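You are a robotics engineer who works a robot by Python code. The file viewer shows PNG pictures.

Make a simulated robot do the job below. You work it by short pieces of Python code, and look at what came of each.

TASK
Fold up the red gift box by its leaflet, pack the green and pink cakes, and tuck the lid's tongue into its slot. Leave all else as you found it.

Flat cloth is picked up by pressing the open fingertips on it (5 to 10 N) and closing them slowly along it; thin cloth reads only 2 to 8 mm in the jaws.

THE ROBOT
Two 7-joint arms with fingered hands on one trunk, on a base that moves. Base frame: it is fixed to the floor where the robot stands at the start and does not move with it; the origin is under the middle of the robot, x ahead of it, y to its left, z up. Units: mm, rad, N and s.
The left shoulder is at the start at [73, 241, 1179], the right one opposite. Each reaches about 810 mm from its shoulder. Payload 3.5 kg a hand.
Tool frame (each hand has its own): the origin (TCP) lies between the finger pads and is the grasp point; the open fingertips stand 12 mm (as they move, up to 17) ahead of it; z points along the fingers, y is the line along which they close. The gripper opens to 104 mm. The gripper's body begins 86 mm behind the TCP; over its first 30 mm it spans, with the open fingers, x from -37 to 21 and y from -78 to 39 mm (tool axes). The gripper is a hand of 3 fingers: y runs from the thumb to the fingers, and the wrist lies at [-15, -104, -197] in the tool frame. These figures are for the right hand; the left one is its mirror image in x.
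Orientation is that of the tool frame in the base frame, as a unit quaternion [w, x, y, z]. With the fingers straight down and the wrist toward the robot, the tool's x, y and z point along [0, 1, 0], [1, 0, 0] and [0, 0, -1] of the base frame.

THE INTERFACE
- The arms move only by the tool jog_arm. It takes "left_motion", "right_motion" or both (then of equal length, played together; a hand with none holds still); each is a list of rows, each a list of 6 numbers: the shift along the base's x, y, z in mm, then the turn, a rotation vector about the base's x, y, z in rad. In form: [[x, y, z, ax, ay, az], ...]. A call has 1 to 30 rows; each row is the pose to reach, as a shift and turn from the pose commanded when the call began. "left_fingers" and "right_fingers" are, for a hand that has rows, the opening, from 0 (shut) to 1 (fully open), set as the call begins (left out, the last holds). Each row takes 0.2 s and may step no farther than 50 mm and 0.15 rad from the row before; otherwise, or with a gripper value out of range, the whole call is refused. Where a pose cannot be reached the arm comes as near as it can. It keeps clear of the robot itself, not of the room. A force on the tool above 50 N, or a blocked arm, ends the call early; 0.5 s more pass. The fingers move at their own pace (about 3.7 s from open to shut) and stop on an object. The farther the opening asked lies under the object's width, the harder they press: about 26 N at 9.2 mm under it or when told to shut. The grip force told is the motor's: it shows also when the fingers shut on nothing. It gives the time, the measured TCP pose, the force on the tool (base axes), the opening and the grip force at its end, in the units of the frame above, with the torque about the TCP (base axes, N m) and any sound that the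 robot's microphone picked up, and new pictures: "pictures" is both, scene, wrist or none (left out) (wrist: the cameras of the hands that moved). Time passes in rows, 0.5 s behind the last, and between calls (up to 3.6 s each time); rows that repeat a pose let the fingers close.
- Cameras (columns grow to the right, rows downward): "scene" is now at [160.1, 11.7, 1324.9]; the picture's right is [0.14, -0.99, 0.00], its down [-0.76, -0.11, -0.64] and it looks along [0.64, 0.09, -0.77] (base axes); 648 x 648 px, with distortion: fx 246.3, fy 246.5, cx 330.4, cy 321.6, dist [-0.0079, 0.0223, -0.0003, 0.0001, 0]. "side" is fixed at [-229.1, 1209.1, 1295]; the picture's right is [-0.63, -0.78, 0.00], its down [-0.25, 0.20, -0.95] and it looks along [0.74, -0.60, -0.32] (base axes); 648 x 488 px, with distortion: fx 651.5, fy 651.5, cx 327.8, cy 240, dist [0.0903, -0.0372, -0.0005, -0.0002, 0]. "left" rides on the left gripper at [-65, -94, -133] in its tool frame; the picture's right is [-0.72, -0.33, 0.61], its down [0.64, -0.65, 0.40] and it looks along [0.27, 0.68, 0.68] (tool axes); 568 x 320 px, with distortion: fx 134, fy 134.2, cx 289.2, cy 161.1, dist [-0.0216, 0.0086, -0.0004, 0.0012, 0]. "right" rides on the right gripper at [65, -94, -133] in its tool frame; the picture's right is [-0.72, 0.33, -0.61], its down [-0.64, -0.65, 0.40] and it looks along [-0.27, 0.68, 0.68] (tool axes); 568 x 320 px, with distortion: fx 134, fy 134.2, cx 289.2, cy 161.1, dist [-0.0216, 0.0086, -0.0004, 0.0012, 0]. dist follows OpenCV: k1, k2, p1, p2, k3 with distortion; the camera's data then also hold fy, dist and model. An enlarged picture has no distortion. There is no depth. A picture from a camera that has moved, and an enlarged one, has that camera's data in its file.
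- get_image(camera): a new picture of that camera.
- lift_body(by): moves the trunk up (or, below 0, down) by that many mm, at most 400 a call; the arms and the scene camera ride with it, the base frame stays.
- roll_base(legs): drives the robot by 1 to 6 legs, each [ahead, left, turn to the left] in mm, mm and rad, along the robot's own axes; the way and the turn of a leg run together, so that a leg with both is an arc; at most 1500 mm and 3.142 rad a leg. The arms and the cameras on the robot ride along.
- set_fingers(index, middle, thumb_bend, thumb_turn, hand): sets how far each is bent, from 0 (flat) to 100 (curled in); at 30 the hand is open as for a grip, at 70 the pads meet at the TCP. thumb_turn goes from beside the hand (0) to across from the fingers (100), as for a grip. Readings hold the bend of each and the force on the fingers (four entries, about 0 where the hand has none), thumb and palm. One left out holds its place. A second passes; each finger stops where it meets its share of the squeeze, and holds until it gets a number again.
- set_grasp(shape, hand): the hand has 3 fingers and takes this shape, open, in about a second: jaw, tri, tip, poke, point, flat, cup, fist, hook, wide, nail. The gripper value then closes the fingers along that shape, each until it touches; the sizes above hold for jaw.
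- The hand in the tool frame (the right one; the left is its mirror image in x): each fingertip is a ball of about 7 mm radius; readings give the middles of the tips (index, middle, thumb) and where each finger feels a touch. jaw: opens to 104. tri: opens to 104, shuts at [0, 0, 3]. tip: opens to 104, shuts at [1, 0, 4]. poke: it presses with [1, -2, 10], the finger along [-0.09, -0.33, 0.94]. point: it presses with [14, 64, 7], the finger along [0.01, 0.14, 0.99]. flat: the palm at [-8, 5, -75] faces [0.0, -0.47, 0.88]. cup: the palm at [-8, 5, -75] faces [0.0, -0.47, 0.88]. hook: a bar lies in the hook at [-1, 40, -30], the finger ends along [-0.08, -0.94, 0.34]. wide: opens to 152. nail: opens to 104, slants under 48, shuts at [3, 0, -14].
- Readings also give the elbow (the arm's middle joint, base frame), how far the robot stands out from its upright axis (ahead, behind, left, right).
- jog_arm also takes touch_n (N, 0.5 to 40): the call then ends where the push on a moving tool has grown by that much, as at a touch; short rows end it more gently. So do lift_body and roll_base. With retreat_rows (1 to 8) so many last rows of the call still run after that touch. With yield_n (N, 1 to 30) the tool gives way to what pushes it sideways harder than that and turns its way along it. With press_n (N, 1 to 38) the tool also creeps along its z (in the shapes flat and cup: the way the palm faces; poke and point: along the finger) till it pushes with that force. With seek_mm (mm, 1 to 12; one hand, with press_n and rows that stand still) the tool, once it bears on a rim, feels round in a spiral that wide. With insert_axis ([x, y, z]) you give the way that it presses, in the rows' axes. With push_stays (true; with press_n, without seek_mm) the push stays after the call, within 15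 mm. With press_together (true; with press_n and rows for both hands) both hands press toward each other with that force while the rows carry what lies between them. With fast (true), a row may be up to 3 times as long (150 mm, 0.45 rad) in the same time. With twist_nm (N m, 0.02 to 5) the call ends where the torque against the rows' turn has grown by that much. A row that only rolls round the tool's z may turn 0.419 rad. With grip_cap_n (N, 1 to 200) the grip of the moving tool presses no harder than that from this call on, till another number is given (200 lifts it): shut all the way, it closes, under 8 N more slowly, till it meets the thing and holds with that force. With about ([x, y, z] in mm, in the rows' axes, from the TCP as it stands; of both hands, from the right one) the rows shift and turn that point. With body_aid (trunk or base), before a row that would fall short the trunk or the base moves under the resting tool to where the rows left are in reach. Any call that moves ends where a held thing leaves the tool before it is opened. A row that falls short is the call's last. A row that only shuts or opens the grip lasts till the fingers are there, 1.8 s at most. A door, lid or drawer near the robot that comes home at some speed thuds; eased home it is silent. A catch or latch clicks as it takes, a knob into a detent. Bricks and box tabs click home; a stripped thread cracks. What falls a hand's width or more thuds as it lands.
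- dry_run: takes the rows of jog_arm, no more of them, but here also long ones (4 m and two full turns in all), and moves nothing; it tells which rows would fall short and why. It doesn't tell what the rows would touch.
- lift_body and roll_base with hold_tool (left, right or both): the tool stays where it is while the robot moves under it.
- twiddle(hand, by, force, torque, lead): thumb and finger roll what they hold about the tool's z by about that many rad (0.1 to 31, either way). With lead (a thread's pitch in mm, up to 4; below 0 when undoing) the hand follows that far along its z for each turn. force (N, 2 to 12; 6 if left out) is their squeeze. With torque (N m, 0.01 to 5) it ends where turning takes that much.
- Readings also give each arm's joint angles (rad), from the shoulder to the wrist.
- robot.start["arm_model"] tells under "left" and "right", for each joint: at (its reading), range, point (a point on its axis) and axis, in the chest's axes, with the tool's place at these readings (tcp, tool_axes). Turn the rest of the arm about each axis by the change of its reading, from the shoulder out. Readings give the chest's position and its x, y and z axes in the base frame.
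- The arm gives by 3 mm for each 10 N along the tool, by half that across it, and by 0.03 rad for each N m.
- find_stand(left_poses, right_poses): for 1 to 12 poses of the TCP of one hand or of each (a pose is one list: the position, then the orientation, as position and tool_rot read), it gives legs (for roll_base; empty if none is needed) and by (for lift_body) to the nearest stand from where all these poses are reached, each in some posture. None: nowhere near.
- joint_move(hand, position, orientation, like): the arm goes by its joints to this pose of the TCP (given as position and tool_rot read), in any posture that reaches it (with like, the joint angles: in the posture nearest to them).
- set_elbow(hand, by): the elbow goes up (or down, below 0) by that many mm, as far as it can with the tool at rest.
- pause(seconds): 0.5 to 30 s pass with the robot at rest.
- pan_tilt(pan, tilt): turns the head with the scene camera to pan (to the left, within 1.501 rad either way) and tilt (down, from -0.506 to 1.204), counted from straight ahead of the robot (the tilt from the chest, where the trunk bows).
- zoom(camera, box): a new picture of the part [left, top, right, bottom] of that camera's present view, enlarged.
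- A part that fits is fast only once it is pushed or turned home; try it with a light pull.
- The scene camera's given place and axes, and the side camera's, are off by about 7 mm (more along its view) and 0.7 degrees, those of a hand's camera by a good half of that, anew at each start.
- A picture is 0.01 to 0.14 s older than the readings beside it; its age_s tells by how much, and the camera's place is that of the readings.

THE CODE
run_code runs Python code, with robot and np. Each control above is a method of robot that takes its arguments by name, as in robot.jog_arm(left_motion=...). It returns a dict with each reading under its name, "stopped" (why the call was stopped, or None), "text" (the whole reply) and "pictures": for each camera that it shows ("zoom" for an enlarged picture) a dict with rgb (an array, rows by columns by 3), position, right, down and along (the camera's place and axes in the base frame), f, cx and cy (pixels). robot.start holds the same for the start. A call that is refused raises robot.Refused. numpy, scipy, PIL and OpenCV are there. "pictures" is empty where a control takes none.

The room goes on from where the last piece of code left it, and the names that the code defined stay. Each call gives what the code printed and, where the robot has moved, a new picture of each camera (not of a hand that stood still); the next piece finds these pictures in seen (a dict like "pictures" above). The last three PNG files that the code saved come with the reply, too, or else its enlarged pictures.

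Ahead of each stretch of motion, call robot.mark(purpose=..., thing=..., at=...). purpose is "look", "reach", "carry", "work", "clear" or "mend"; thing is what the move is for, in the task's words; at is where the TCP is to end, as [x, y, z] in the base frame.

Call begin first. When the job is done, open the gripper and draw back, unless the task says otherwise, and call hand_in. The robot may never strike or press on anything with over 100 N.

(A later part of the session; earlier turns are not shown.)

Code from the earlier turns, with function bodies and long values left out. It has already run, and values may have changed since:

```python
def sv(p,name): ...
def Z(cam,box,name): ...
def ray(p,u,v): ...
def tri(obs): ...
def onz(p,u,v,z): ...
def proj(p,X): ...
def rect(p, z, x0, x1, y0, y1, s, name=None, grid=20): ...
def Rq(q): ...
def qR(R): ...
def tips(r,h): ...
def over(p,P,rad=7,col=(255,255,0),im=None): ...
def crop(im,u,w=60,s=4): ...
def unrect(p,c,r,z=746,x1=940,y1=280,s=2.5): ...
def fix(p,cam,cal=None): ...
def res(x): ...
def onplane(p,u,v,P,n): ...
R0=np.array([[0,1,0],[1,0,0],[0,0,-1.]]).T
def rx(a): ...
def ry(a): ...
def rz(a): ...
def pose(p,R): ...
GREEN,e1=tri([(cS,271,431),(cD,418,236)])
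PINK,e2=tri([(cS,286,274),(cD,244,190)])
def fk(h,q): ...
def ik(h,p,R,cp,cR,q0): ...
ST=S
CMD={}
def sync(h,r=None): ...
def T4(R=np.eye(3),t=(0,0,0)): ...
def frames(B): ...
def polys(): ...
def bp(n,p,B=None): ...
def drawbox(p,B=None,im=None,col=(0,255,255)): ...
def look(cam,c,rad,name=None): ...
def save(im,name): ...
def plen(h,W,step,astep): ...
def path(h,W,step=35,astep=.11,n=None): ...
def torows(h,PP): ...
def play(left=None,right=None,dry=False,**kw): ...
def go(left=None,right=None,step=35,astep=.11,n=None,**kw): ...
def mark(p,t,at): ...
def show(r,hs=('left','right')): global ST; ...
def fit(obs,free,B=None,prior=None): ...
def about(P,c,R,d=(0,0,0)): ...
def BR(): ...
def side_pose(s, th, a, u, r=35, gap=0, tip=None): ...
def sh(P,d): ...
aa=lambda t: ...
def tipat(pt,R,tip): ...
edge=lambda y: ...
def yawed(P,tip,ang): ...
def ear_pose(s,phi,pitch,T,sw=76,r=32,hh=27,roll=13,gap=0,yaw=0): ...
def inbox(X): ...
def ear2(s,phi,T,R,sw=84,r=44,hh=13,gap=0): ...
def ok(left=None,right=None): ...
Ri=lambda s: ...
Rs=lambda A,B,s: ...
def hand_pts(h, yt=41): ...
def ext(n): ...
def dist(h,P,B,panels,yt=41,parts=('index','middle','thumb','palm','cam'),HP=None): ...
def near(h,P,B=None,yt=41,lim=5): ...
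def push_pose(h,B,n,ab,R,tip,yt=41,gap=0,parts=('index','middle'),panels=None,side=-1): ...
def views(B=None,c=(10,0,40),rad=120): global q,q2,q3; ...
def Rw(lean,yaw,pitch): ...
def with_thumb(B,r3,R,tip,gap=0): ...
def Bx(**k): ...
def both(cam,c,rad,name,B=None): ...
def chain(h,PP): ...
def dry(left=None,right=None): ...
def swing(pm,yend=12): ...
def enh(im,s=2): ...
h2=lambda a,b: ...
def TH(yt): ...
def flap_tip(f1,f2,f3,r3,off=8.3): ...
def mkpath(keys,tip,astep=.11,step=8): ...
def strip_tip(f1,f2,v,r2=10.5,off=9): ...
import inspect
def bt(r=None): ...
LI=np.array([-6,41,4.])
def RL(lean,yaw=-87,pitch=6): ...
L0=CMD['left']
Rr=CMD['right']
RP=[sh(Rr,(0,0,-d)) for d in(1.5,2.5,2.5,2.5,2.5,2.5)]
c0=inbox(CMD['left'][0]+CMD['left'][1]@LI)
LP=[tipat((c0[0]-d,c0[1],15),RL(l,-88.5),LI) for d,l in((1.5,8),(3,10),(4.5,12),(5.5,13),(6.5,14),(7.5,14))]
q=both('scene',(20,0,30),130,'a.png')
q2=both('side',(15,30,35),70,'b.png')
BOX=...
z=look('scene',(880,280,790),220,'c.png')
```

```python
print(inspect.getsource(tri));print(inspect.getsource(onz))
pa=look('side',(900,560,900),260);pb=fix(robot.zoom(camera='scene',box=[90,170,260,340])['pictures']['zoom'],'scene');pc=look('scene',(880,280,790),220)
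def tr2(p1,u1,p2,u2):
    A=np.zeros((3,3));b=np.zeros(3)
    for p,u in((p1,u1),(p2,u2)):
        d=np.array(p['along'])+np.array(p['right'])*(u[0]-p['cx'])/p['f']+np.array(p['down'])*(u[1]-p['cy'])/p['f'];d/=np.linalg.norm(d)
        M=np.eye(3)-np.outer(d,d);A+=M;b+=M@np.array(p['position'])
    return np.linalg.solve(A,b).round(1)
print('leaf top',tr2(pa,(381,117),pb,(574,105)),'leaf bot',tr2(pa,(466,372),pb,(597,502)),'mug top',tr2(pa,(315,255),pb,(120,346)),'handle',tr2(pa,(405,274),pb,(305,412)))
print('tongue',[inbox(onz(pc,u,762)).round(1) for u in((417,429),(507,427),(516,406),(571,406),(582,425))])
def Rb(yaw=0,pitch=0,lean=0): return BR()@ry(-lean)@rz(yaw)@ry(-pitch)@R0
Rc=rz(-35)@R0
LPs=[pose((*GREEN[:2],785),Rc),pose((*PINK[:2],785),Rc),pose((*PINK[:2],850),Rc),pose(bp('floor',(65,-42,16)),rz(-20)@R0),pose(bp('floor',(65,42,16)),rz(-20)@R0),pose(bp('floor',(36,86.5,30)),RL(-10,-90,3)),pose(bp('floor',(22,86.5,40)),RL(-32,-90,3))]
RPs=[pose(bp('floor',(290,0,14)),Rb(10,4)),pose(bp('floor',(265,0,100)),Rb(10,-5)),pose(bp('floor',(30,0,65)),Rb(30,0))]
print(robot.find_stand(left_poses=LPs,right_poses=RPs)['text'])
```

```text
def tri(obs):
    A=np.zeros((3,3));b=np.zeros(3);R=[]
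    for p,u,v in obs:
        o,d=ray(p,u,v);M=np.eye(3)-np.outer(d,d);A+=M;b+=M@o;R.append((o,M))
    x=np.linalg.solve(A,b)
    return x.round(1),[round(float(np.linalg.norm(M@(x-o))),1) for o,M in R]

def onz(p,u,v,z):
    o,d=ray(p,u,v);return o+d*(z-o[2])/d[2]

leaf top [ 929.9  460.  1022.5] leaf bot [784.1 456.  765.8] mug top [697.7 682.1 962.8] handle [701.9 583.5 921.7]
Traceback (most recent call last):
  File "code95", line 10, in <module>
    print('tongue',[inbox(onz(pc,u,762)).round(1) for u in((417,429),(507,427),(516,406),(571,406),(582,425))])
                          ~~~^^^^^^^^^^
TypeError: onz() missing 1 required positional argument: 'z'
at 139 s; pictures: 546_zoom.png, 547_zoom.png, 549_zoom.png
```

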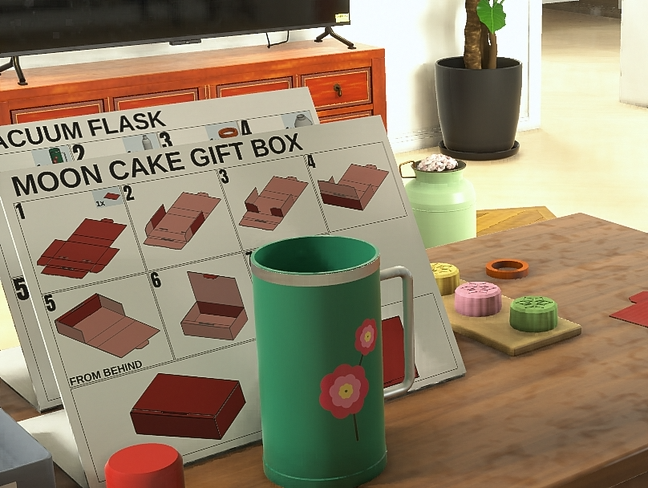

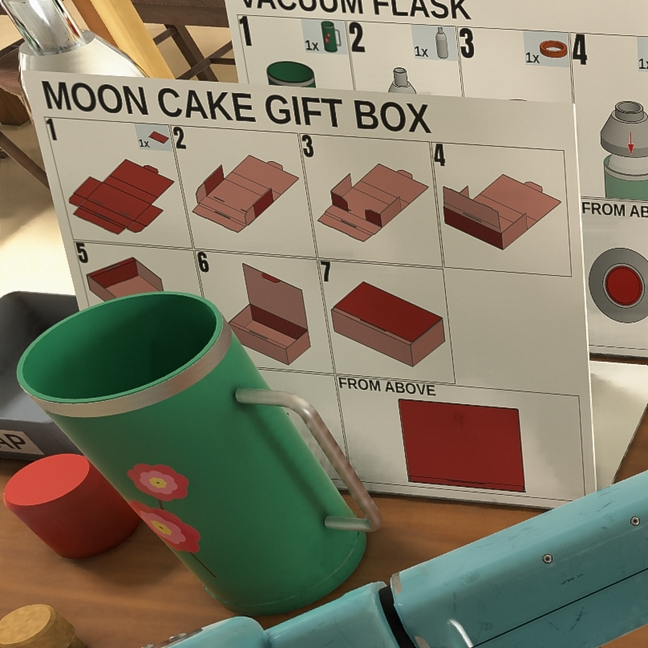

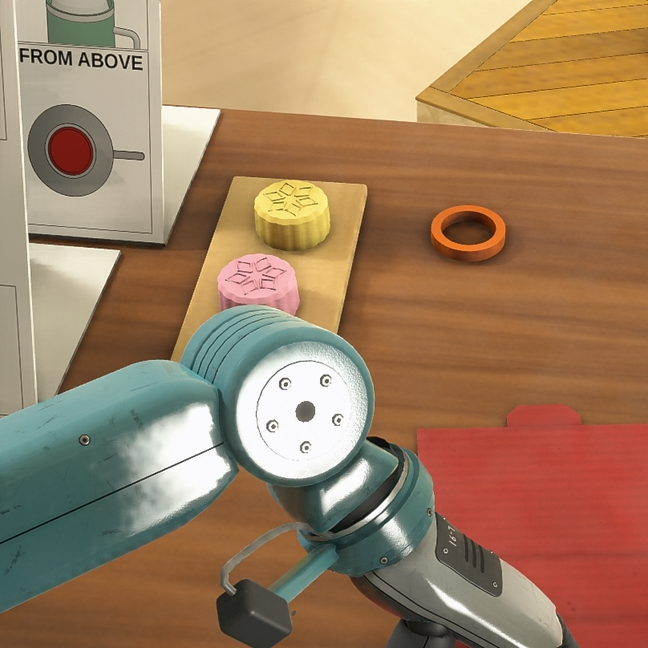

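```python
print('tongue',[inbox(onz(pc,*u,762)).round(1) for u in((417,429),(507,427),(516,406),(571,406),(582,425))])
def Rb(yaw=0,pitch=0,lean=0): return BR()@ry(-lean)@rz(yaw)@ry(-pitch)@R0
Rc=rz(-25)@R0
LPs=[pose((*GREEN[:2],785),Rc),pose((*PINK[:2],785),Rc),pose((*PINK[:2],850),Rc),pose(bp('floor',(65,-42,16)),rz(-20)@R0),pose(bp('floor',(65,42,16)),rz(-20)@R0),pose(bp('floor',(36,86.5,30)),RL(-10,-90,3)),pose(bp('floor',(22,86.5,40)),RL(-32,-90,3))]
RPs=[pose(bp('floor',(290,0,14)),Rb(10,4)),pose(bp('floor',(265,0,100)),Rb(10,-5)),pose(bp('floor',(30,0,65)),Rb(30,0))]
print(robot.find_stand(left_poses=LPs,right_poses=RPs)['text'])
print(robot.find_stand(right_poses=RPs)['text'])
def chain2(h,PP,d=(0,0,0),q=None):
    q=np.array(ST[h+'_joint angles']) if q is None else q;cp=np.array(ST['chest position'])+d;cR=np.array(ST['chest axes']).T
    for p,R in PP:
        q,e,m,P=ik(h,p,R,cp,cR,q);print(q.round(2),round(e,1),round(m,2),P[3].round(0),P[5].round(0))
    return q
for dx in(100,):
    print(dx)
    W=[(CMD['right'][0]+[dx,0,60],CMD['right'][1])]+[(bp('floor',(u,v,z)),Rb(y,p)) for u,v,z,y,p in((150,-40,130,85,10),(200,-30,150,70,8),(250,-20,150,55,4),(280,-10,140,40,0),(290,0,120,25,0),(270,0,95,10,-5),(280,0,50,10,0),(285,0,14,10,4),(255,0,14,10,4))]
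    chain2('right',W,(dx,0,0))
    W=[(bp('floor',(36,86.5,30)),RL(0,-90,3)),(bp('floor',(36,86.5,30)),RL(-10,-90,3)),(bp('floor',(30,86.5,35)),RL(-20,-90,3)),(bp('floor',(22,86.5,40)),RL(-32,-90,3))]
    print();chain2('left',W,(dx,0,0))
```

```text
tongue [array([271.8,  87.8,   0.8]), array([272. ,  27.4,   0.8]), array([291.5,  19.8,   0.8]), array([290.5, -17.7,   0.8]), array([272.5, -23.1,   0.8])]
legs: [[0.0, 75.0, 0.0]]
by: -200.0
legs: [[150.0, 75.0, 0.0]]
by: 0.0
100
[ 1.59  0.63 -1.87  1.48 -0.64  0.93  1.69] 0.0 0.69 [ 559. -286. 1136.] [ 745. -107. 1031.]
[ 1.71  0.56 -1.93  1.5  -0.72  0.72  1.9 ] 0.0 0.64 [ 572. -268. 1166.] [ 750.  -76. 1067.]
[ 1.83  0.46 -2.04  1.44 -0.73  0.55  2.19] 0.0 0.53 [ 583. -242. 1196.] [ 762.  -54. 1092.]
[ 1.92  0.27 -2.21  1.29 -0.72  0.43  2.5 ] 0.0 0.35 [ 596. -189. 1221.] [ 781.  -17. 1101.]
[ 2.    0.05 -2.45  1.16 -0.62  0.34  2.82] 0.1 0.11 [ 599. -127. 1239.] [ 790.   21. 1098.]
[ 1.93 -0.06 -2.55  0.99 -0.53  0.33  2.98] 29.6 0.02 [ 601.  -97. 1218.] [ 803.   35. 1077.]
[ 1.51 -0.32 -2.55  0.05 -0.52  0.87  2.98] 72.2 0.02 [ 572.  -19. 1098.] [ 836.   64. 1054.]
[ 1.41 -0.32 -2.55  0.05 -0.55  0.67  2.98] 64.9 0.02 [ 562.  -20. 1069.] [821.  61. 997.]
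[ 1.32 -0.31 -2.55  0.05 -0.57  0.49  2.98] 57.4 0.02 [ 552.  -22. 1046.] [803.  58. 951.]
[ 1.3  -0.32 -2.55  0.05 -0.58  0.52  2.98] 79.9 0.02 [ 550.  -20. 1043.] [799.  60. 945.]

[ 0.74  0.62 -1.09  2.05  0.95 -1.15 -0.25] 0.0 0.47 [457. 505. 969.] [586. 258. 994.]
[ 0.68  0.63 -1.12  2.16  0.7  -1.15 -0.19] 0.0 0.36 [443. 508. 962.] [551. 252. 993.]
[ 0.61  0.63 -1.16  2.26  0.42 -1.17 -0.15] 0.0 0.25 [426. 508. 951.] [511. 245. 992.]
[ 0.5   0.63 -1.23  2.34  0.06 -1.19 -0.14] 0.0 0.17 [401. 505. 937.] [464. 236. 981.]
at 139 s; pictures: scene, side
```

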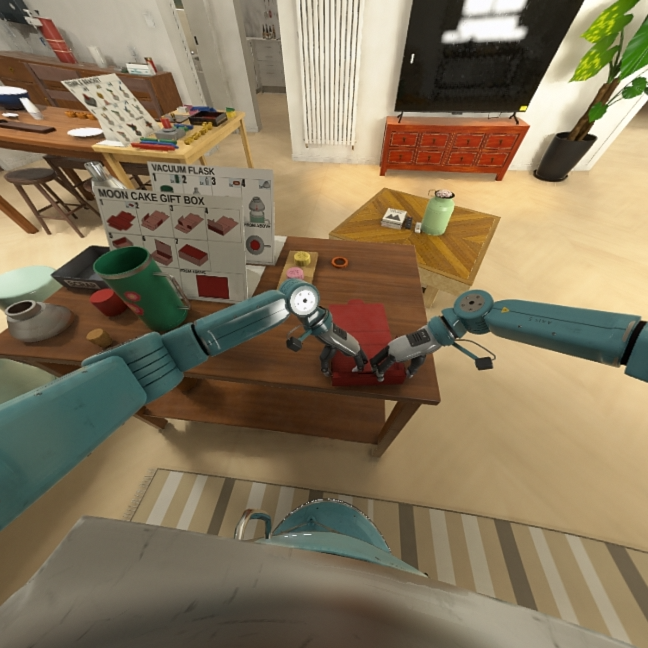

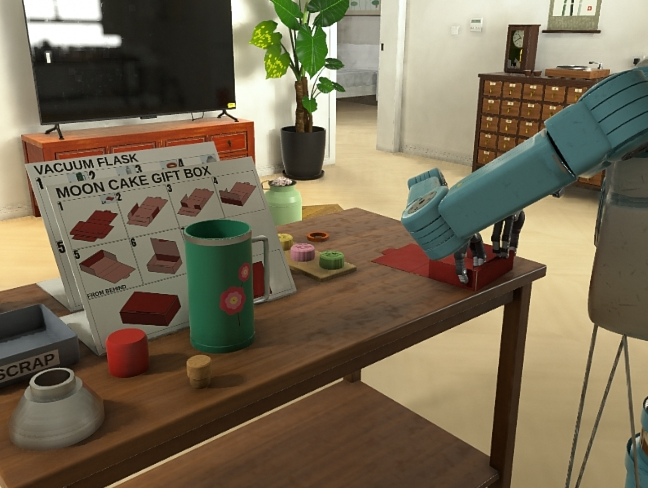

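```python
for dx in(100,):
    W=[(bp('floor',(u,v,z)),Rb(y,p)) for u,v,z,y,p in((150,-40,130,10,10),(250,-20,150,10,4),(290,0,130,10,0),(270,0,95,10,-5),(280,0,50,10,0),(285,0,14,10,4),(255,0,14,10,4))]
    qq=chain2('right',W,(dx,0,0),q=np.array([1.2,.3,-1.2,1.3,-.3,-.7,.9]))
    print()
    chain2('left',[(np.r_[GREEN[:2],785],Rc),(np.r_[PINK[:2],785],Rc),(np.r_[PINK[:2],860],Rc)],(dx,0,0))
P0=CMD['right']
for tgt in((20,-60,120,10,10),(60,-80,120,10,5),(0,-60,130,10,0),(100,-80,130,10,5)):
    W=[sh(P0,(0,0,25)),sh(P0,(0,-5,60)),(bp('floor',tgt[:3]),Rb(*tgt[3:]))]
    PP=path('right',W);print(tgt,len(PP),dry(right=PP))
```

```text
[ 1.04  0.55 -1.21  2.09  0.36 -1.35  1.01] 0.0 0.42 [ 519. -266. 1016.] [ 599.   -3. 1067.]
[ 1.23  0.3  -1.15  1.57  0.6  -1.28  0.78] 0.0 0.7 [ 569. -194. 1049.] [ 712.   41. 1101.]
[ 1.28  0.12 -1.16  1.22  0.66 -1.19  0.65] 0.0 0.52 [ 581. -141. 1061.] [ 760.   73. 1088.]
[ 1.24  0.11 -1.18  1.19  0.68 -1.21  0.64] 0.0 0.51 [ 576. -138. 1049.] [ 757.   75. 1062.]
[ 1.16  0.11 -1.21  1.14  0.57 -1.04  0.68] 0.0 0.51 [ 564. -137. 1026.] [ 750.   71. 1008.]
[ 1.09  0.1  -1.24  1.07  0.46 -0.89  0.73] 0.0 0.5 [ 553. -134. 1008.] [743.  67. 965.]
[ 1.04  0.18 -1.24  1.27  0.39 -0.97  0.8 ] 0.0 0.58 [ 543. -158.  996.] [713.  62. 965.]

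[ 0.88  0.57 -0.83  1.37  0.8  -0.95  0.11] 0.0 0.97 [494. 494. 994.] [746. 374. 982.]
[ 1.12  0.32 -0.78  0.71  0.98 -0.85 -0.32] 0.0 0.68 [ 554.  428. 1030.] [828. 394. 982.]
[ 1.17  0.41 -0.78  0.95  0.95 -1.03 -0.17] 0.0 0.82 [ 555.  454. 1048.] [ 828.  394. 1057.]
(20, -60, 120, 10, 10) 16 every row is in reach
(60, -80, 120, 10, 5) 16 every row is in reach
(0, -60, 130, 10, 0) 16 right hand would fall short: row 15, 16 (row 15: joint 5, 7 at its end (1 is at the shoulder); short by 1.0 mm and 0.105 rad; another posture of the arm reaches the last pose; with body_aid the robot looks for a place from which the rows are in reach)
(100, -80, 130, 10, 5) 16 every row is in reach
at 139 s; pictures: scene, side
```

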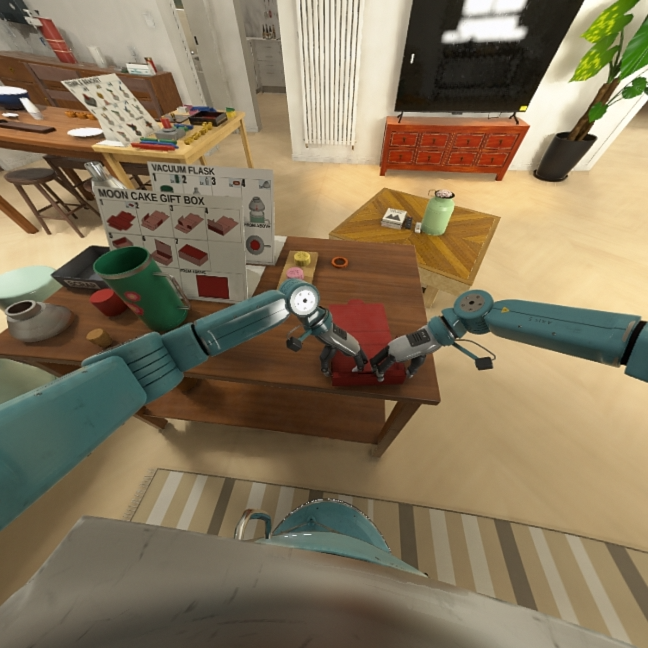

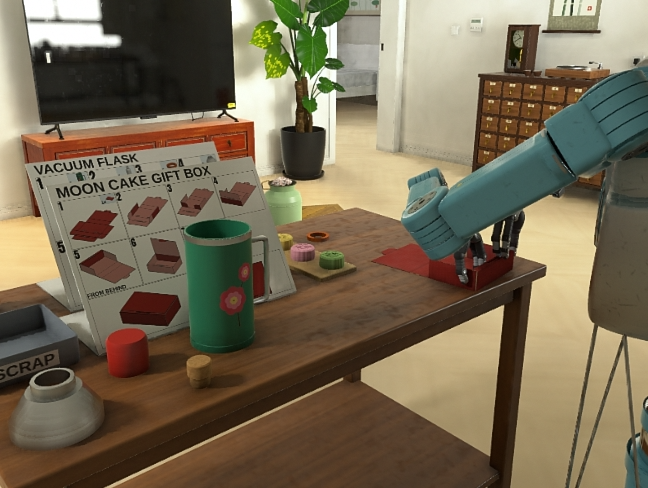

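```python
L0=CMD['left'];P0=CMD['right']
LG=(bp('floor',(38,86,30)),RL(0,-90,2))
LP=[sh(L0,(5,0,0)),sh(L0,(11,0,1))]
LP+=[(LP[1][0]+(LG[0]-LP[1][0])*s,Rs(L0[1],LG[1],s)) for s in(.2,.45,.7,.9,1)]
RP=[sh(P0,d) for d in((-1,0,0),(-2,0,1),(-2,0,5),(-2,-1,12),(-2,-4,30),(-2,-10,55),(-2,-18,80))]
assert ok(LP,RP)
mark('reach','left side wall of the red gift box',LG[0])
r=play(left=LP,right=RP,left_fingers=.3);bt()
q=both('scene',(60,0,30),150,'a.png');q2=both('side',(40,0,35),110,'b.png');q3=both('left',(20,40,20),80,'c.png')
```

```text
err left [-0.7  0.7  0.4] [-0.1  0.2 -0. ]
  err right [-2.4 -2.1 -1.8] [-0.2 -0.1  0.1]
t 141.9 stopped: None
  L [588.9 163.5 791.6] F [0.1, -0.3, 0.0] w 29.3 ff [0.0, 0.0, 0.0, 0.0, 0.0, 0.0] tips [[586.6, 140.3, 786.8], [603.0, 143.7, 787.5], [584.5, 185.4, 790.0]] touch []
  R [573.2   8.5 885.6] F [0.0, 0.1, 0.9] w 64.5 ff [0.1, 0.0, 0.0, 0.0, 0.0, 0.0] tips [[561.7, 27.7, 887.6], [577.0, 32.1, 886.8], [591.5, -42.9, 869.4]] touch []
right [[-13.5, -42.0, 126.4], [2.3, -40.4, 125.6], [3.2, -116.7, 108.2]] touch [] Fbox [0.  0.1 0.9]
left [[31.0, 64.4, 25.6], [47.8, 64.8, 26.3], [37.0, 109.2, 28.8]] touch [] Fbox [ 0.  -0.3  0. ]
at 142 s; pictures: scene, right, left, side, a.png, b.png, c.png
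```

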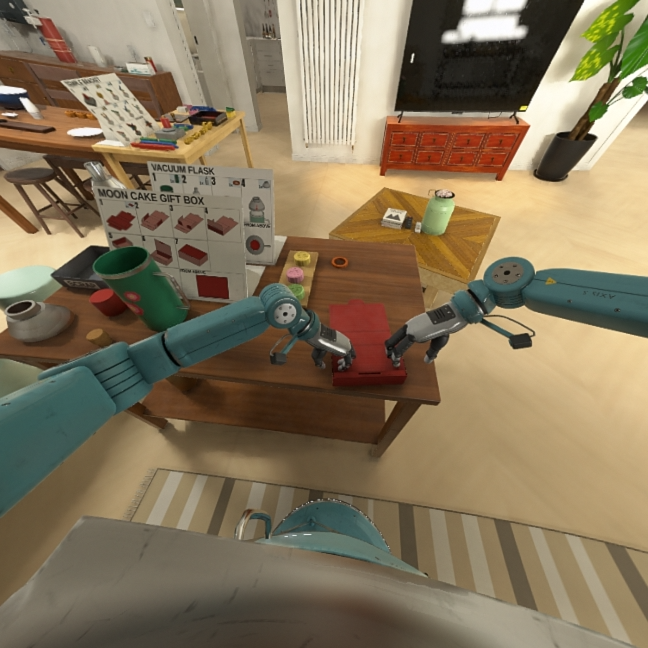

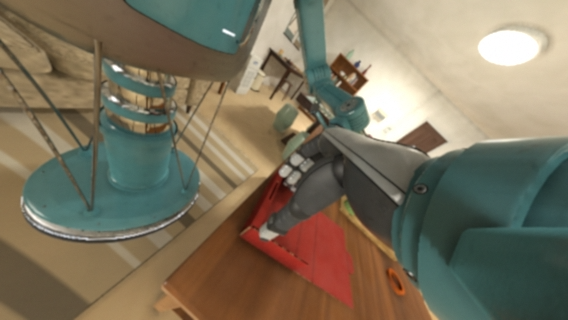

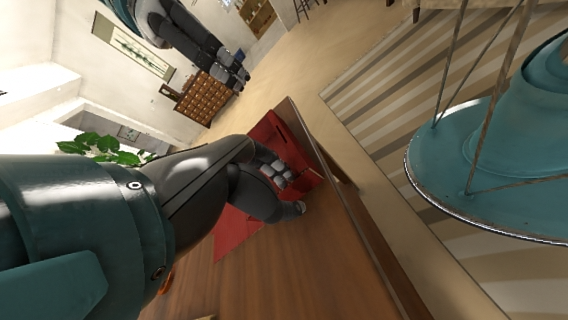

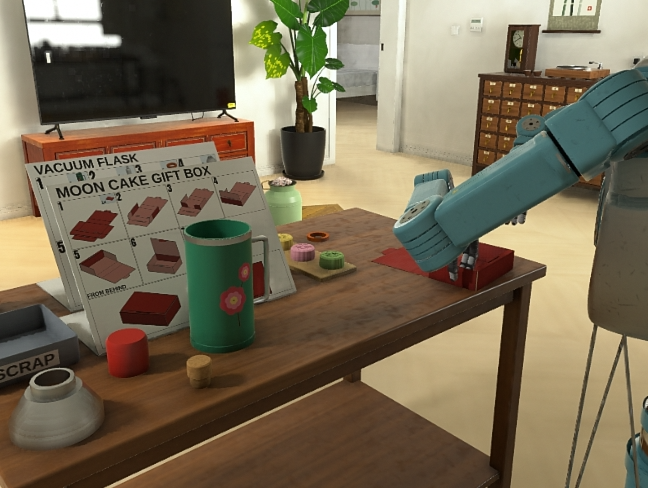

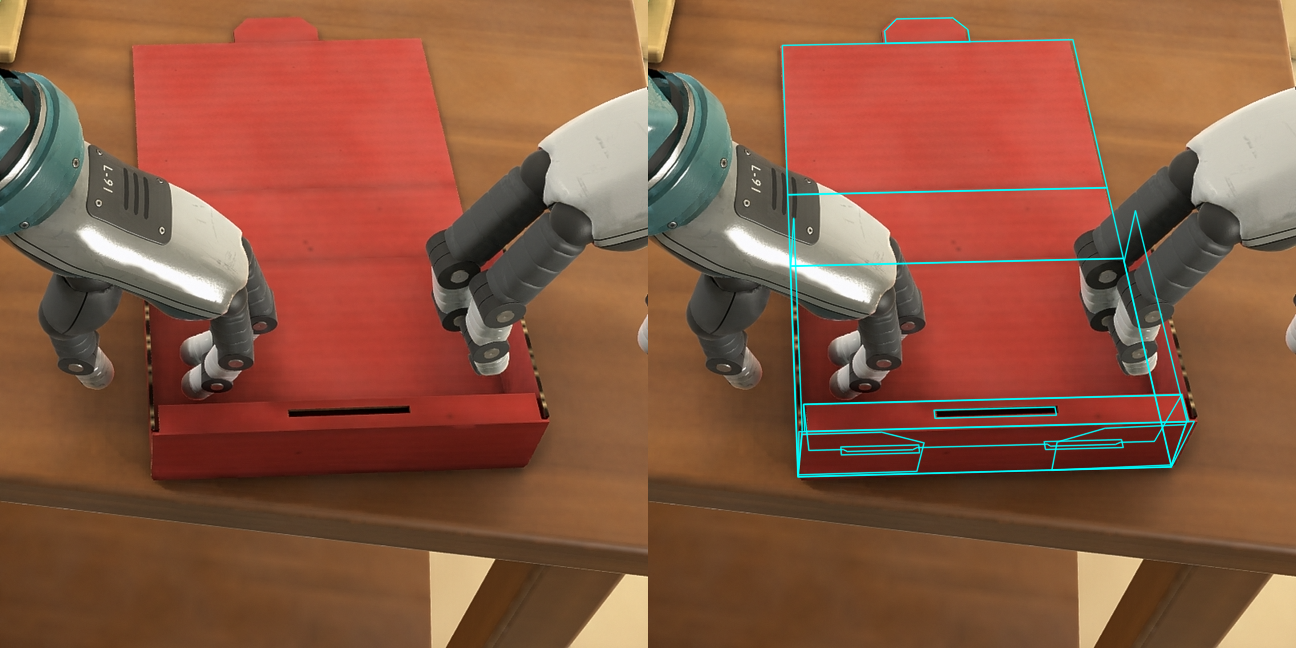

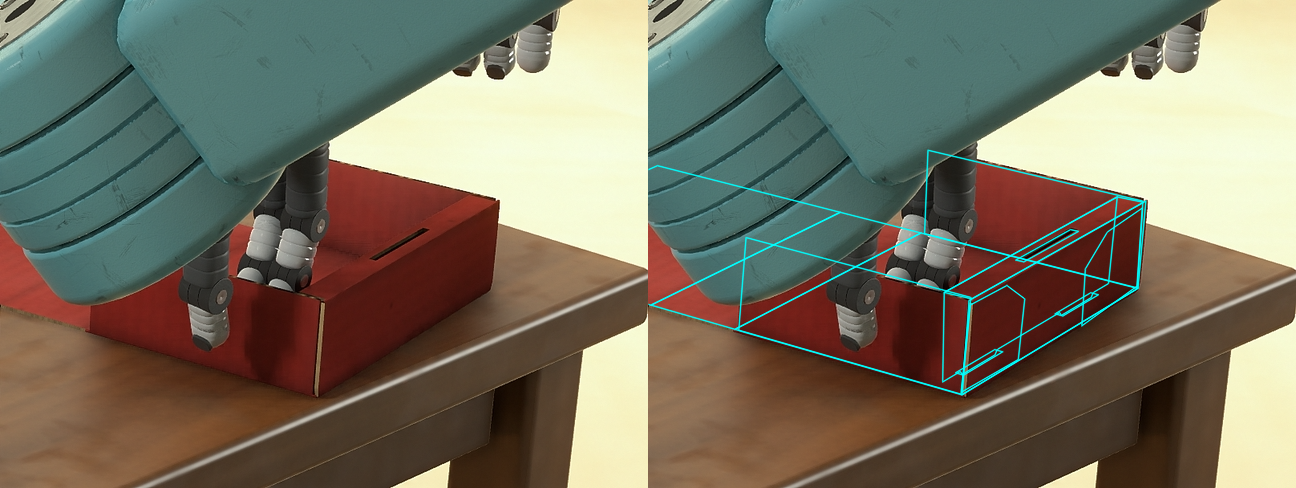

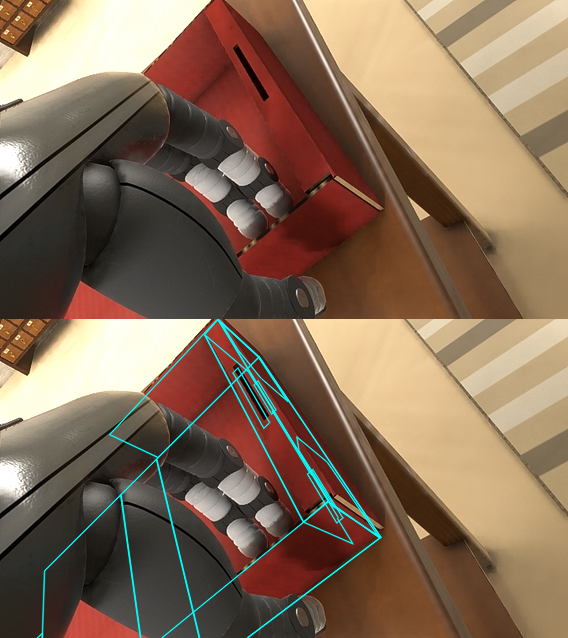

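```python
mark('reach',"lid's tongue",np.array(ST['right_position'])+[100,0,0])
r=show(robot.roll_base(legs=[[100,0,0]],hold_tool='left'));sync('left');sync('right');bt()
print(r['robot x, y, heading'],r['chest position'],r['left_joint angles'],r['left_elbow'],r['right_joint angles'])
cp=np.array(ST['chest position']);cR=np.array(ST['chest axes']).T
tg=(bp('floor',(285,-10,150)),Rb(8,0))
qt,e,m,P=ik('right',*tg,cp,cR,np.array([1.3,.25,-1.25,1.3,.5,-1.2,.8]));print(qt.round(2),e)
qa=np.array(ST['right_joint angles'])
for s in np.linspace(0,1,9):
    a,b,P=fk('right',qa+(qt-qa)*s);print((cR@a+cp).round(0),(cR@b)[:,2].round(2),(P@cR.T+cp)[5].round(0))
```

```text
t 144.4 stopped: None
  L [589.6 163.8 791.4] F [-0.4, -0.5, -1.1] w 29.3 ff [0.1, 0.0, 0.1, 0.1, 0.0, 0.0] tips [[587.3, 140.6, 786.6], [603.8, 144.1, 787.2], [585.2, 185.7, 789.8]] touch []
  R [674.2   8.5 884. ] F [-0.3, -0.5, -0.1] w 64.5 ff [0.0, 0.0, 0.0, 0.0, 0.0, 0.0] tips [[662.8, 27.7, 886.1], [678.1, 32.1, 885.2], [692.3, -42.9, 867.8]] touch []
right [[85.9, -60.0, 124.9], [101.7, -58.4, 124.0], [102.4, -134.7, 106.6]] touch [] Fbox [-0.4 -0.4 -0.1]
left [[31.8, 64.5, 25.4], [48.6, 65.0, 26.0], [37.7, 109.4, 28.6]] touch [] Fbox [-0.5 -0.4 -1.1]
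[231.1, 108.1, 0.005] [283.9, 109.9, 1181.4] [0.759, 0.642, -1.119, 2.046, 0.974, -1.105, -0.246] [462.1, 512.9, 973.5] [1.628, 0.696, -1.866, 1.524, -0.646, 0.972, 1.705]
[ 1.33  0.17 -1.19  1.3   0.69 -1.25  0.73] 0.0006998079294164296
[674.   9. 885.] [-0.16  0.21 -0.97] [ 745. -126. 1049.]
[731.  82. 923.] [ 0.04  0.44 -0.9 ] [ 751.  -96. 1056.]
[790. 130. 966.] [ 0.24  0.56 -0.79] [ 755.  -68. 1064.]
[ 846.  151. 1000.] [ 0.42  0.57 -0.71] [ 758.  -41. 1072.]
[ 893.  151. 1016.] [ 0.54  0.48 -0.69] [ 759.  -16. 1080.]
[ 921.  140. 1009.] [ 0.56  0.35 -0.75] [ 759.    7. 1087.]
[925. 125. 981.] [ 0.48  0.22 -0.85] [ 758.   29. 1095.]
[900. 115. 944.] [ 0.28  0.1  -0.96] [ 757.   48. 1102.]
[850. 112. 911.] [ 0. -0. -1.] [ 755.   65. 1108.]
at 144 s; pictures: scene, right, side
```

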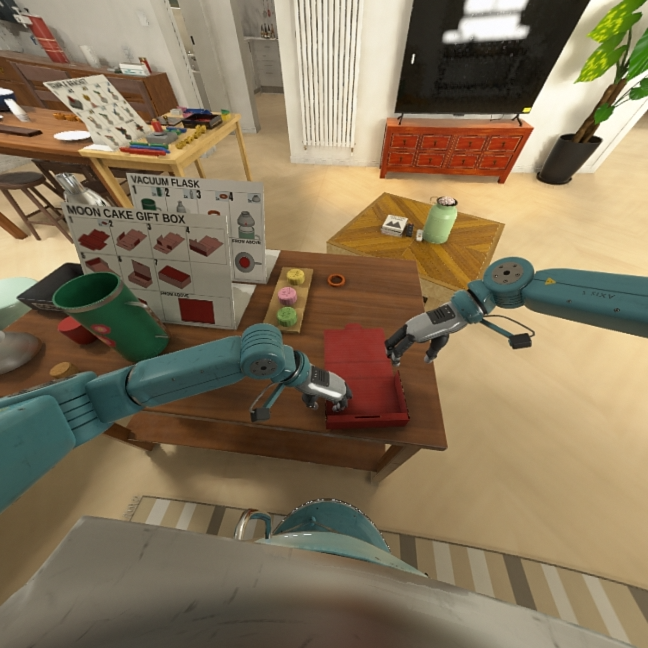

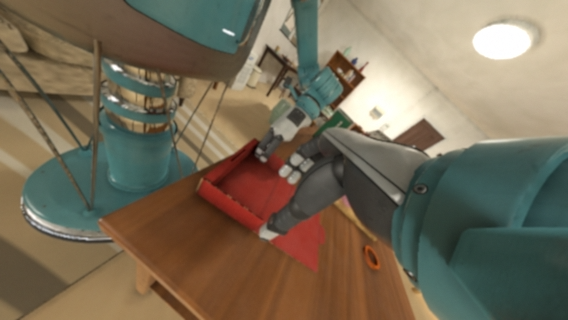

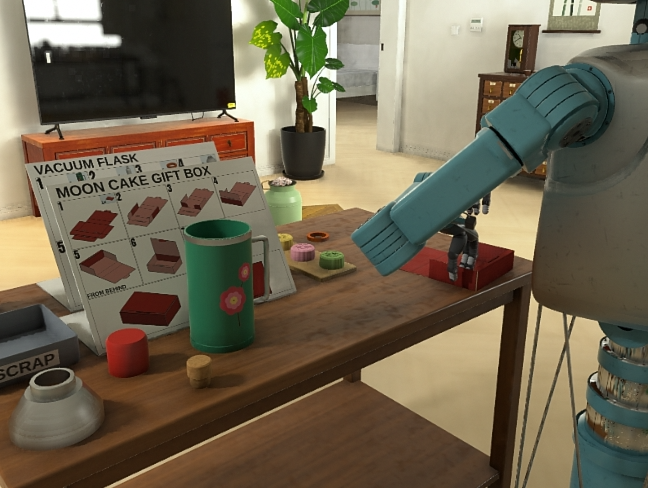

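```python
tg=(bp('floor',(288,0,145)),Rb(0,0))
qt,e,m,P=ik('right',*tg,cp,cR,qt)
mark('reach',"lid's tongue",tg[0])
r=show(robot.joint_move(hand='right',position=[float(x) for x in tg[0]],orientation=qR(tg[1]),like=[float(x) for x in qt]));sync('right')
r=show(robot.set_fingers(index=68,middle=68,thumb_bend=42,hand='right'));print(r['right_fingertips'],r['right_joint angles'])
sync('left')
mark('reach','left side wall of the red gift box',LG[0])
r=play(left=[LG,LG],left_fingers=0,grip_cap_n=20);bt()
```

```text
t 147.7 stopped: None
  L [587.9 163.  790.4] F [-0.5, 0.2, 0.1] w 29.3 ff [0.0, 0.0, 0.0, 0.0, 0.0, 0.0] tips [[585.5, 139.8, 785.7], [602.0, 143.2, 786.4], [583.6, 184.9, 788.7]] touch []
  R [849.8 122.8 904.9] F [-0.2, -0.1, 0.3] w 64.5 ff [0.1, 0.1, 0.0, 0.0, 0.0, 0.0] tips [[869.7, 132.4, 901.1], [872.7, 116.8, 901.8], [795.0, 107.8, 902.7]] touch []
t 148.6 stopped: None left_mean force=[-0.09, -0.14, 0.31] right_mean force=[0.23, 0.06, -0.17]
  L [588.  162.9 790.5] F [-0.1, 1.0, 0.3] w 29.3 ff [0.0, 0.0, 0.0, 0.1, 0.0, 0.1] tips [[585.6, 139.7, 785.8], [602.1, 143.1, 786.5], [583.7, 184.8, 788.8]] touch []
  R [850.  122.8 904.6] F [-0.5, 0.0, -0.1] w 39.5 ff [0.1, 0.1, 0.1, 0.0, 0.0, 0.1] tips [[858.4, 131.4, 900.9], [861.7, 113.9, 900.8], [807.2, 113.3, 902.6]] touch []
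[[7.0, 9.8, 3.7], [-10.8, 9.9, 3.8], [-1.8, -43.8, 1.9]] [1.33, 0.112, -1.213, 1.255, 0.607, -1.299, 0.89]
  err left [2.  1.7 1. ] [-0.2  0.2 -0.2]
t 149.5 stopped: None
  L [591.6 164.5 792.2] F [0.2, -0.3, 0.4] w 7.1 ff [0.0, 0.1, 0.0, 0.1, 0.0, 0.0] tips [[587.2, 155.8, 788.4], [604.0, 155.2, 787.9], [589.5, 176.5, 790.1]] touch []
  R [850.  122.7 904.6] F [0.5, -0.8, 0.3] w 39.0 ff [0.1, 0.0, 0.0, 0.1, 0.0, 0.0] tips [[858.1, 130.5, 900.8], [861.7, 113.8, 900.8], [807.2, 113.2, 902.6]] touch []
right [[296.4, 6.4, 139.6], [297.0, -10.6, 139.6], [243.3, -1.6, 141.4]] touch [] Fbox [ 0.3 -0.9  0.3]
left [[34.4, 79.6, 27.2], [50.8, 75.9, 26.7], [40.3, 99.5, 28.9]] touch [] Fbox [ 0.1 -0.3  0.4]
at 150 s; pictures: scene, right, left, side
```

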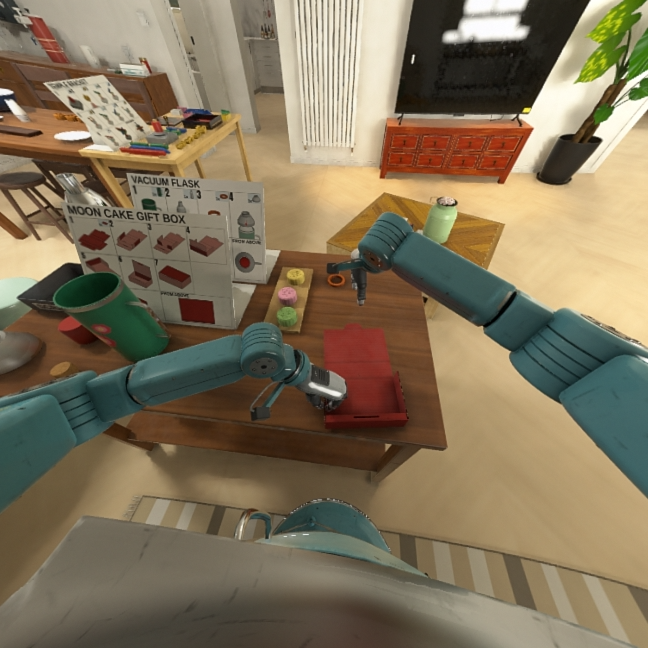

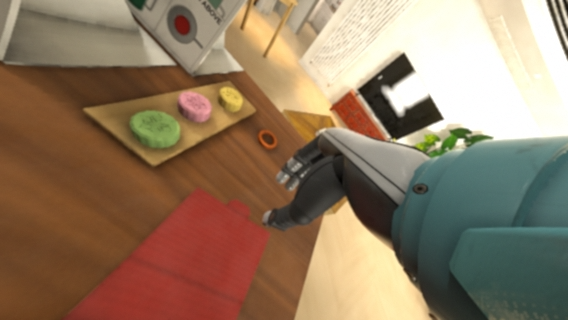

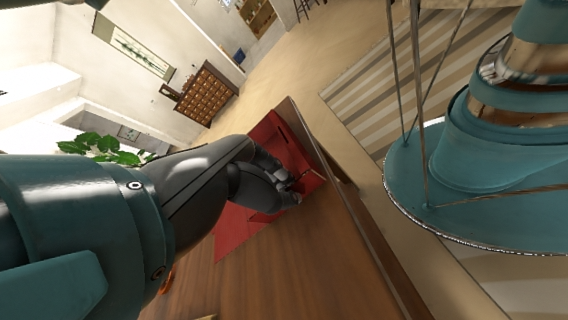

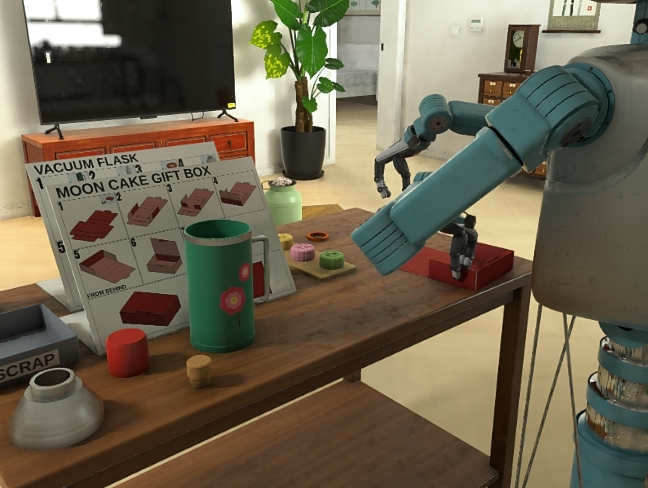

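```python
pc=look('scene',(880,320,790),110,'cakes.png')
BX0=dict(BOX)
def Ltilt(th,lift=0): return about(LG,bp('floor',(-.8,0,-.8),BX0),BR()@ry(-th)@BR().T,(0,0,lift))
LP=[Ltilt(0)]+[Ltilt(t,.5) for t in(2,6,11,16,20,22)]
assert ok(LP)
mark('work','red gift box (tilt to free the lid)',LP[-1][0])
r=play(left=LP);bt()
B1=Bx(pitch=-22)
def both2(cam,X,rad,name,B=None):
    p=look(cam,X,rad);save((np.hstack if cam in('scene','side') else np.vstack)([p['rgb'],drawbox(p,B)]),name);return p
X=bp('b2',(70,0,0),B1)
q=both2('scene',bp('b1',(30,0,0),B1),190,'a.png',B1);q2=both2('side',bp('b1',(30,0,0),B1),150,'b.png',B1);q3=both2('right',bp('b3',(0,0,0),B1),80,'c.png',B1)
```

```text
  err left [0.5 0.3 2.2] [-0.2  0.3 -0. ]
t 151.7 stopped: None
  L [576.  160.5 806.2] F [0.4, 0.1, 0.3] w 0.0 ff [13.1, 4.6, 0.1, 0.1, 17.7, 0.0] tips [[573.3, 156.5, 800.7], [588.1, 157.0, 807.7], [576.6, 169.4, 803.8]] touch [[573.1, 161.1, 800.2], [587.5, 162.3, 807.5], [576.1, 163.5, 804.8]]
  R [850.1 122.7 904.5] F [0.3, 0.1, -0.5] w 39.0 ff [0.0, 0.0, 0.0, 0.1, 0.0, 0.0] tips [[858.2, 130.5, 900.7], [861.8, 113.8, 900.7], [807.3, 113.2, 902.5]] touch []
right [[296.5, 6.3, 139.5], [297.1, -10.7, 139.5], [243.4, -1.6, 141.3]] touch [] Fbox [ 0.3  0.  -0.5]
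left [[20.8, 82.7, 39.5], [35.4, 80.6, 46.5], [26.3, 94.9, 42.6]] touch [[21.4, 87.3, 39.0], [35.8, 85.9, 46.3], [24.8, 89.1, 43.6]] Fbox [0.4 0.  0.3]
at 152 s; pictures: scene, left, side, a.png, b.png, c.png
```

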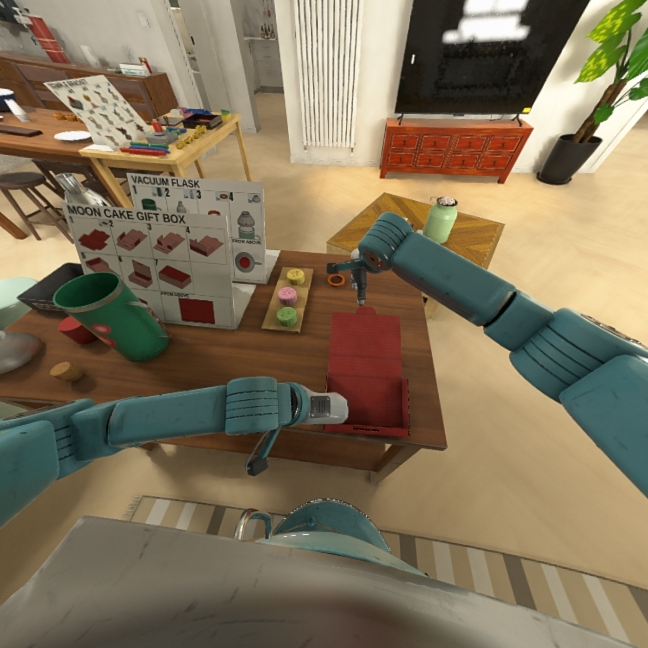

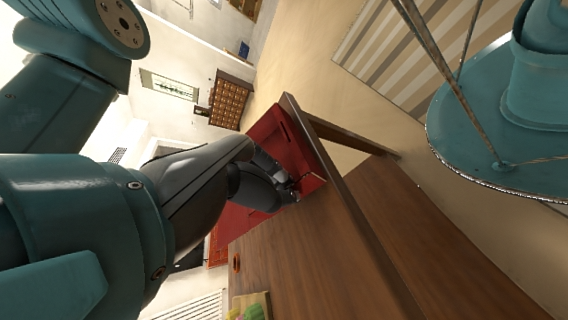

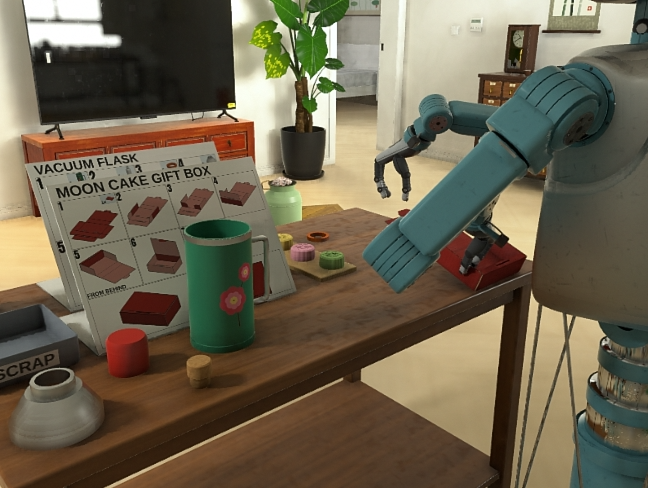

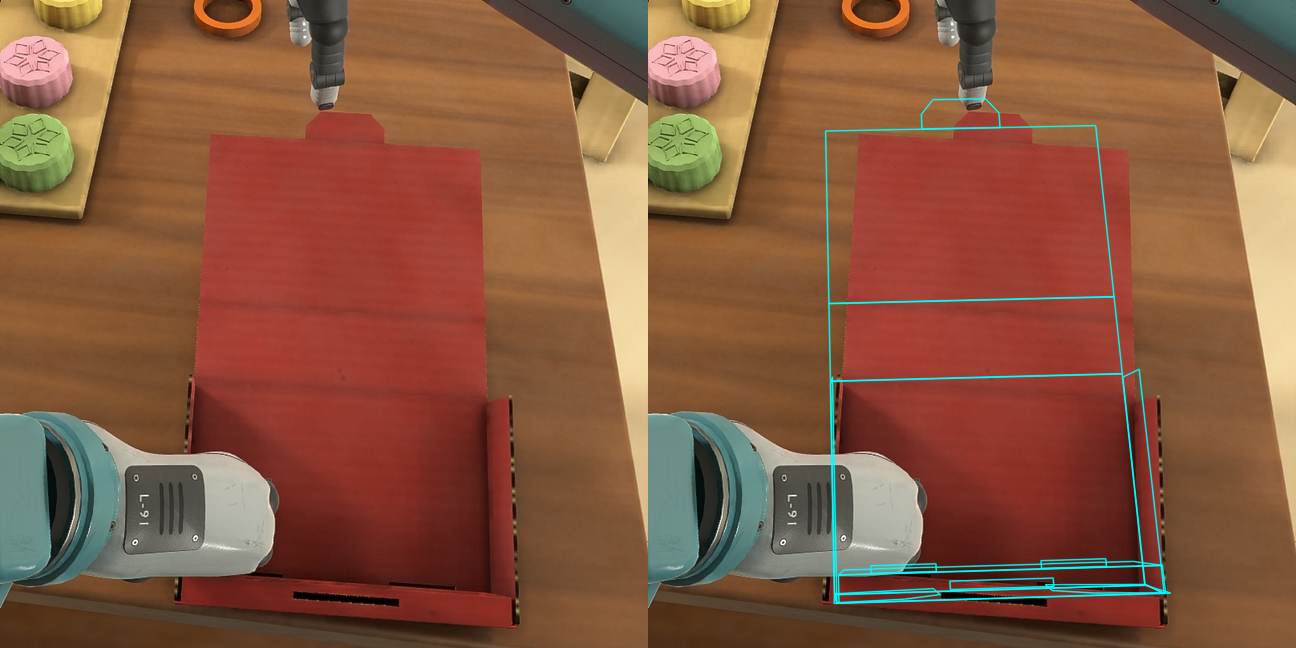

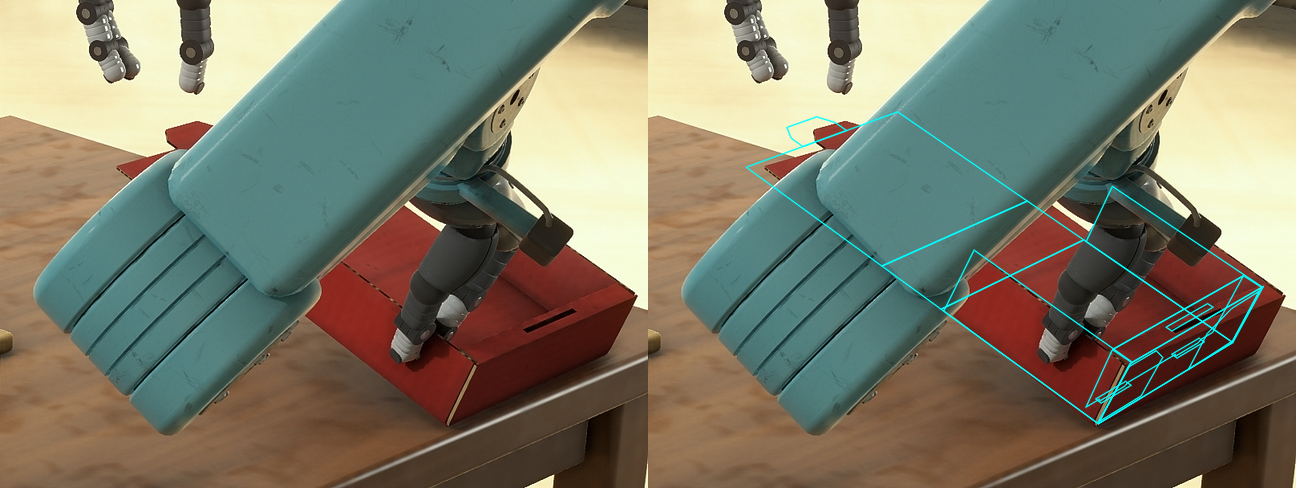

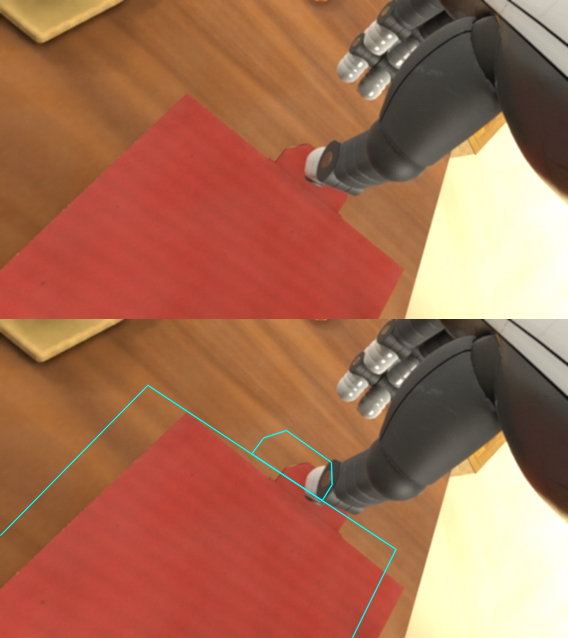

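```python
B1=fit([(q,'b2',(110.5,86.5,.8),(211,135)),(q,'b2',(110.5,-86.5,.8),(480,150)),(q,'b3',(20,17,.8),(319,111)),(q,'b3',(20,-17,.8),(371,114)),(q,'f1',(-44,86.5,-.8),(174,603)),(q,'f1',(-44,-86.5,-.8),(519,628)),(q,'floor',(116,-86.5,.8),(487,400)),
(q2,'b2',(110.5,86.5,0),(117,168)),(q2,'b3',(20,17,0),(166,131)),(q2,'b3',(20,-17,0),(198,121)),(q2,'f1',(-44,86.5,0),(475,366)),(q2,'f1',(0,86.5,0),(449,425)),(q2,'f1',(0,-86.5,-.8),(606,356)),(q2,'f1',(-44,-86.5,-.8),(637,296))],['x','y','z','yaw','pitch','roll','b1'],B1)
print(bp('b3',(0,0,0),B1),bp('b3',(20,0,0),B1))
save(drawbox(q,B1),'a.png');save(drawbox(q3,B1),'c.png')
p=look('side',tips(ST,'right').mean(0)+[-5,0,15],45,'b.png')
print([proj(p,t).round(0) for t in tips(ST,'right')],p['f']/((tips(ST,'right')[0]-p['position'])@p['along']))
```

```text
{'x': 558.3, 'y': 74.2, 'z': 760.1, 'yaw': 4.7, 'pitch': -20.4, 'roll': 0.6, 'b1': 0.8} res [-1.1 -0.2  0.7 -0.1 -0.1  0.4  0.4  0.3  0.9  0.3 -0.8 -0.2  0.4  0.8
 -0.3 -0.4 -0.4 -0.2  0.3  0.4  0.7 -0.5 -0.9  0.5  0.4 -1.2 -0.8  0.6]
[812.02672147  95.17074218 857.30580654] [830.60610111  96.70837919 864.54751383]
[array([210., 315.]), array([260., 298.]), array([470., 346.])] 5.318141580564939
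at 152 s; pictures: a.png, c.png, b.png
```

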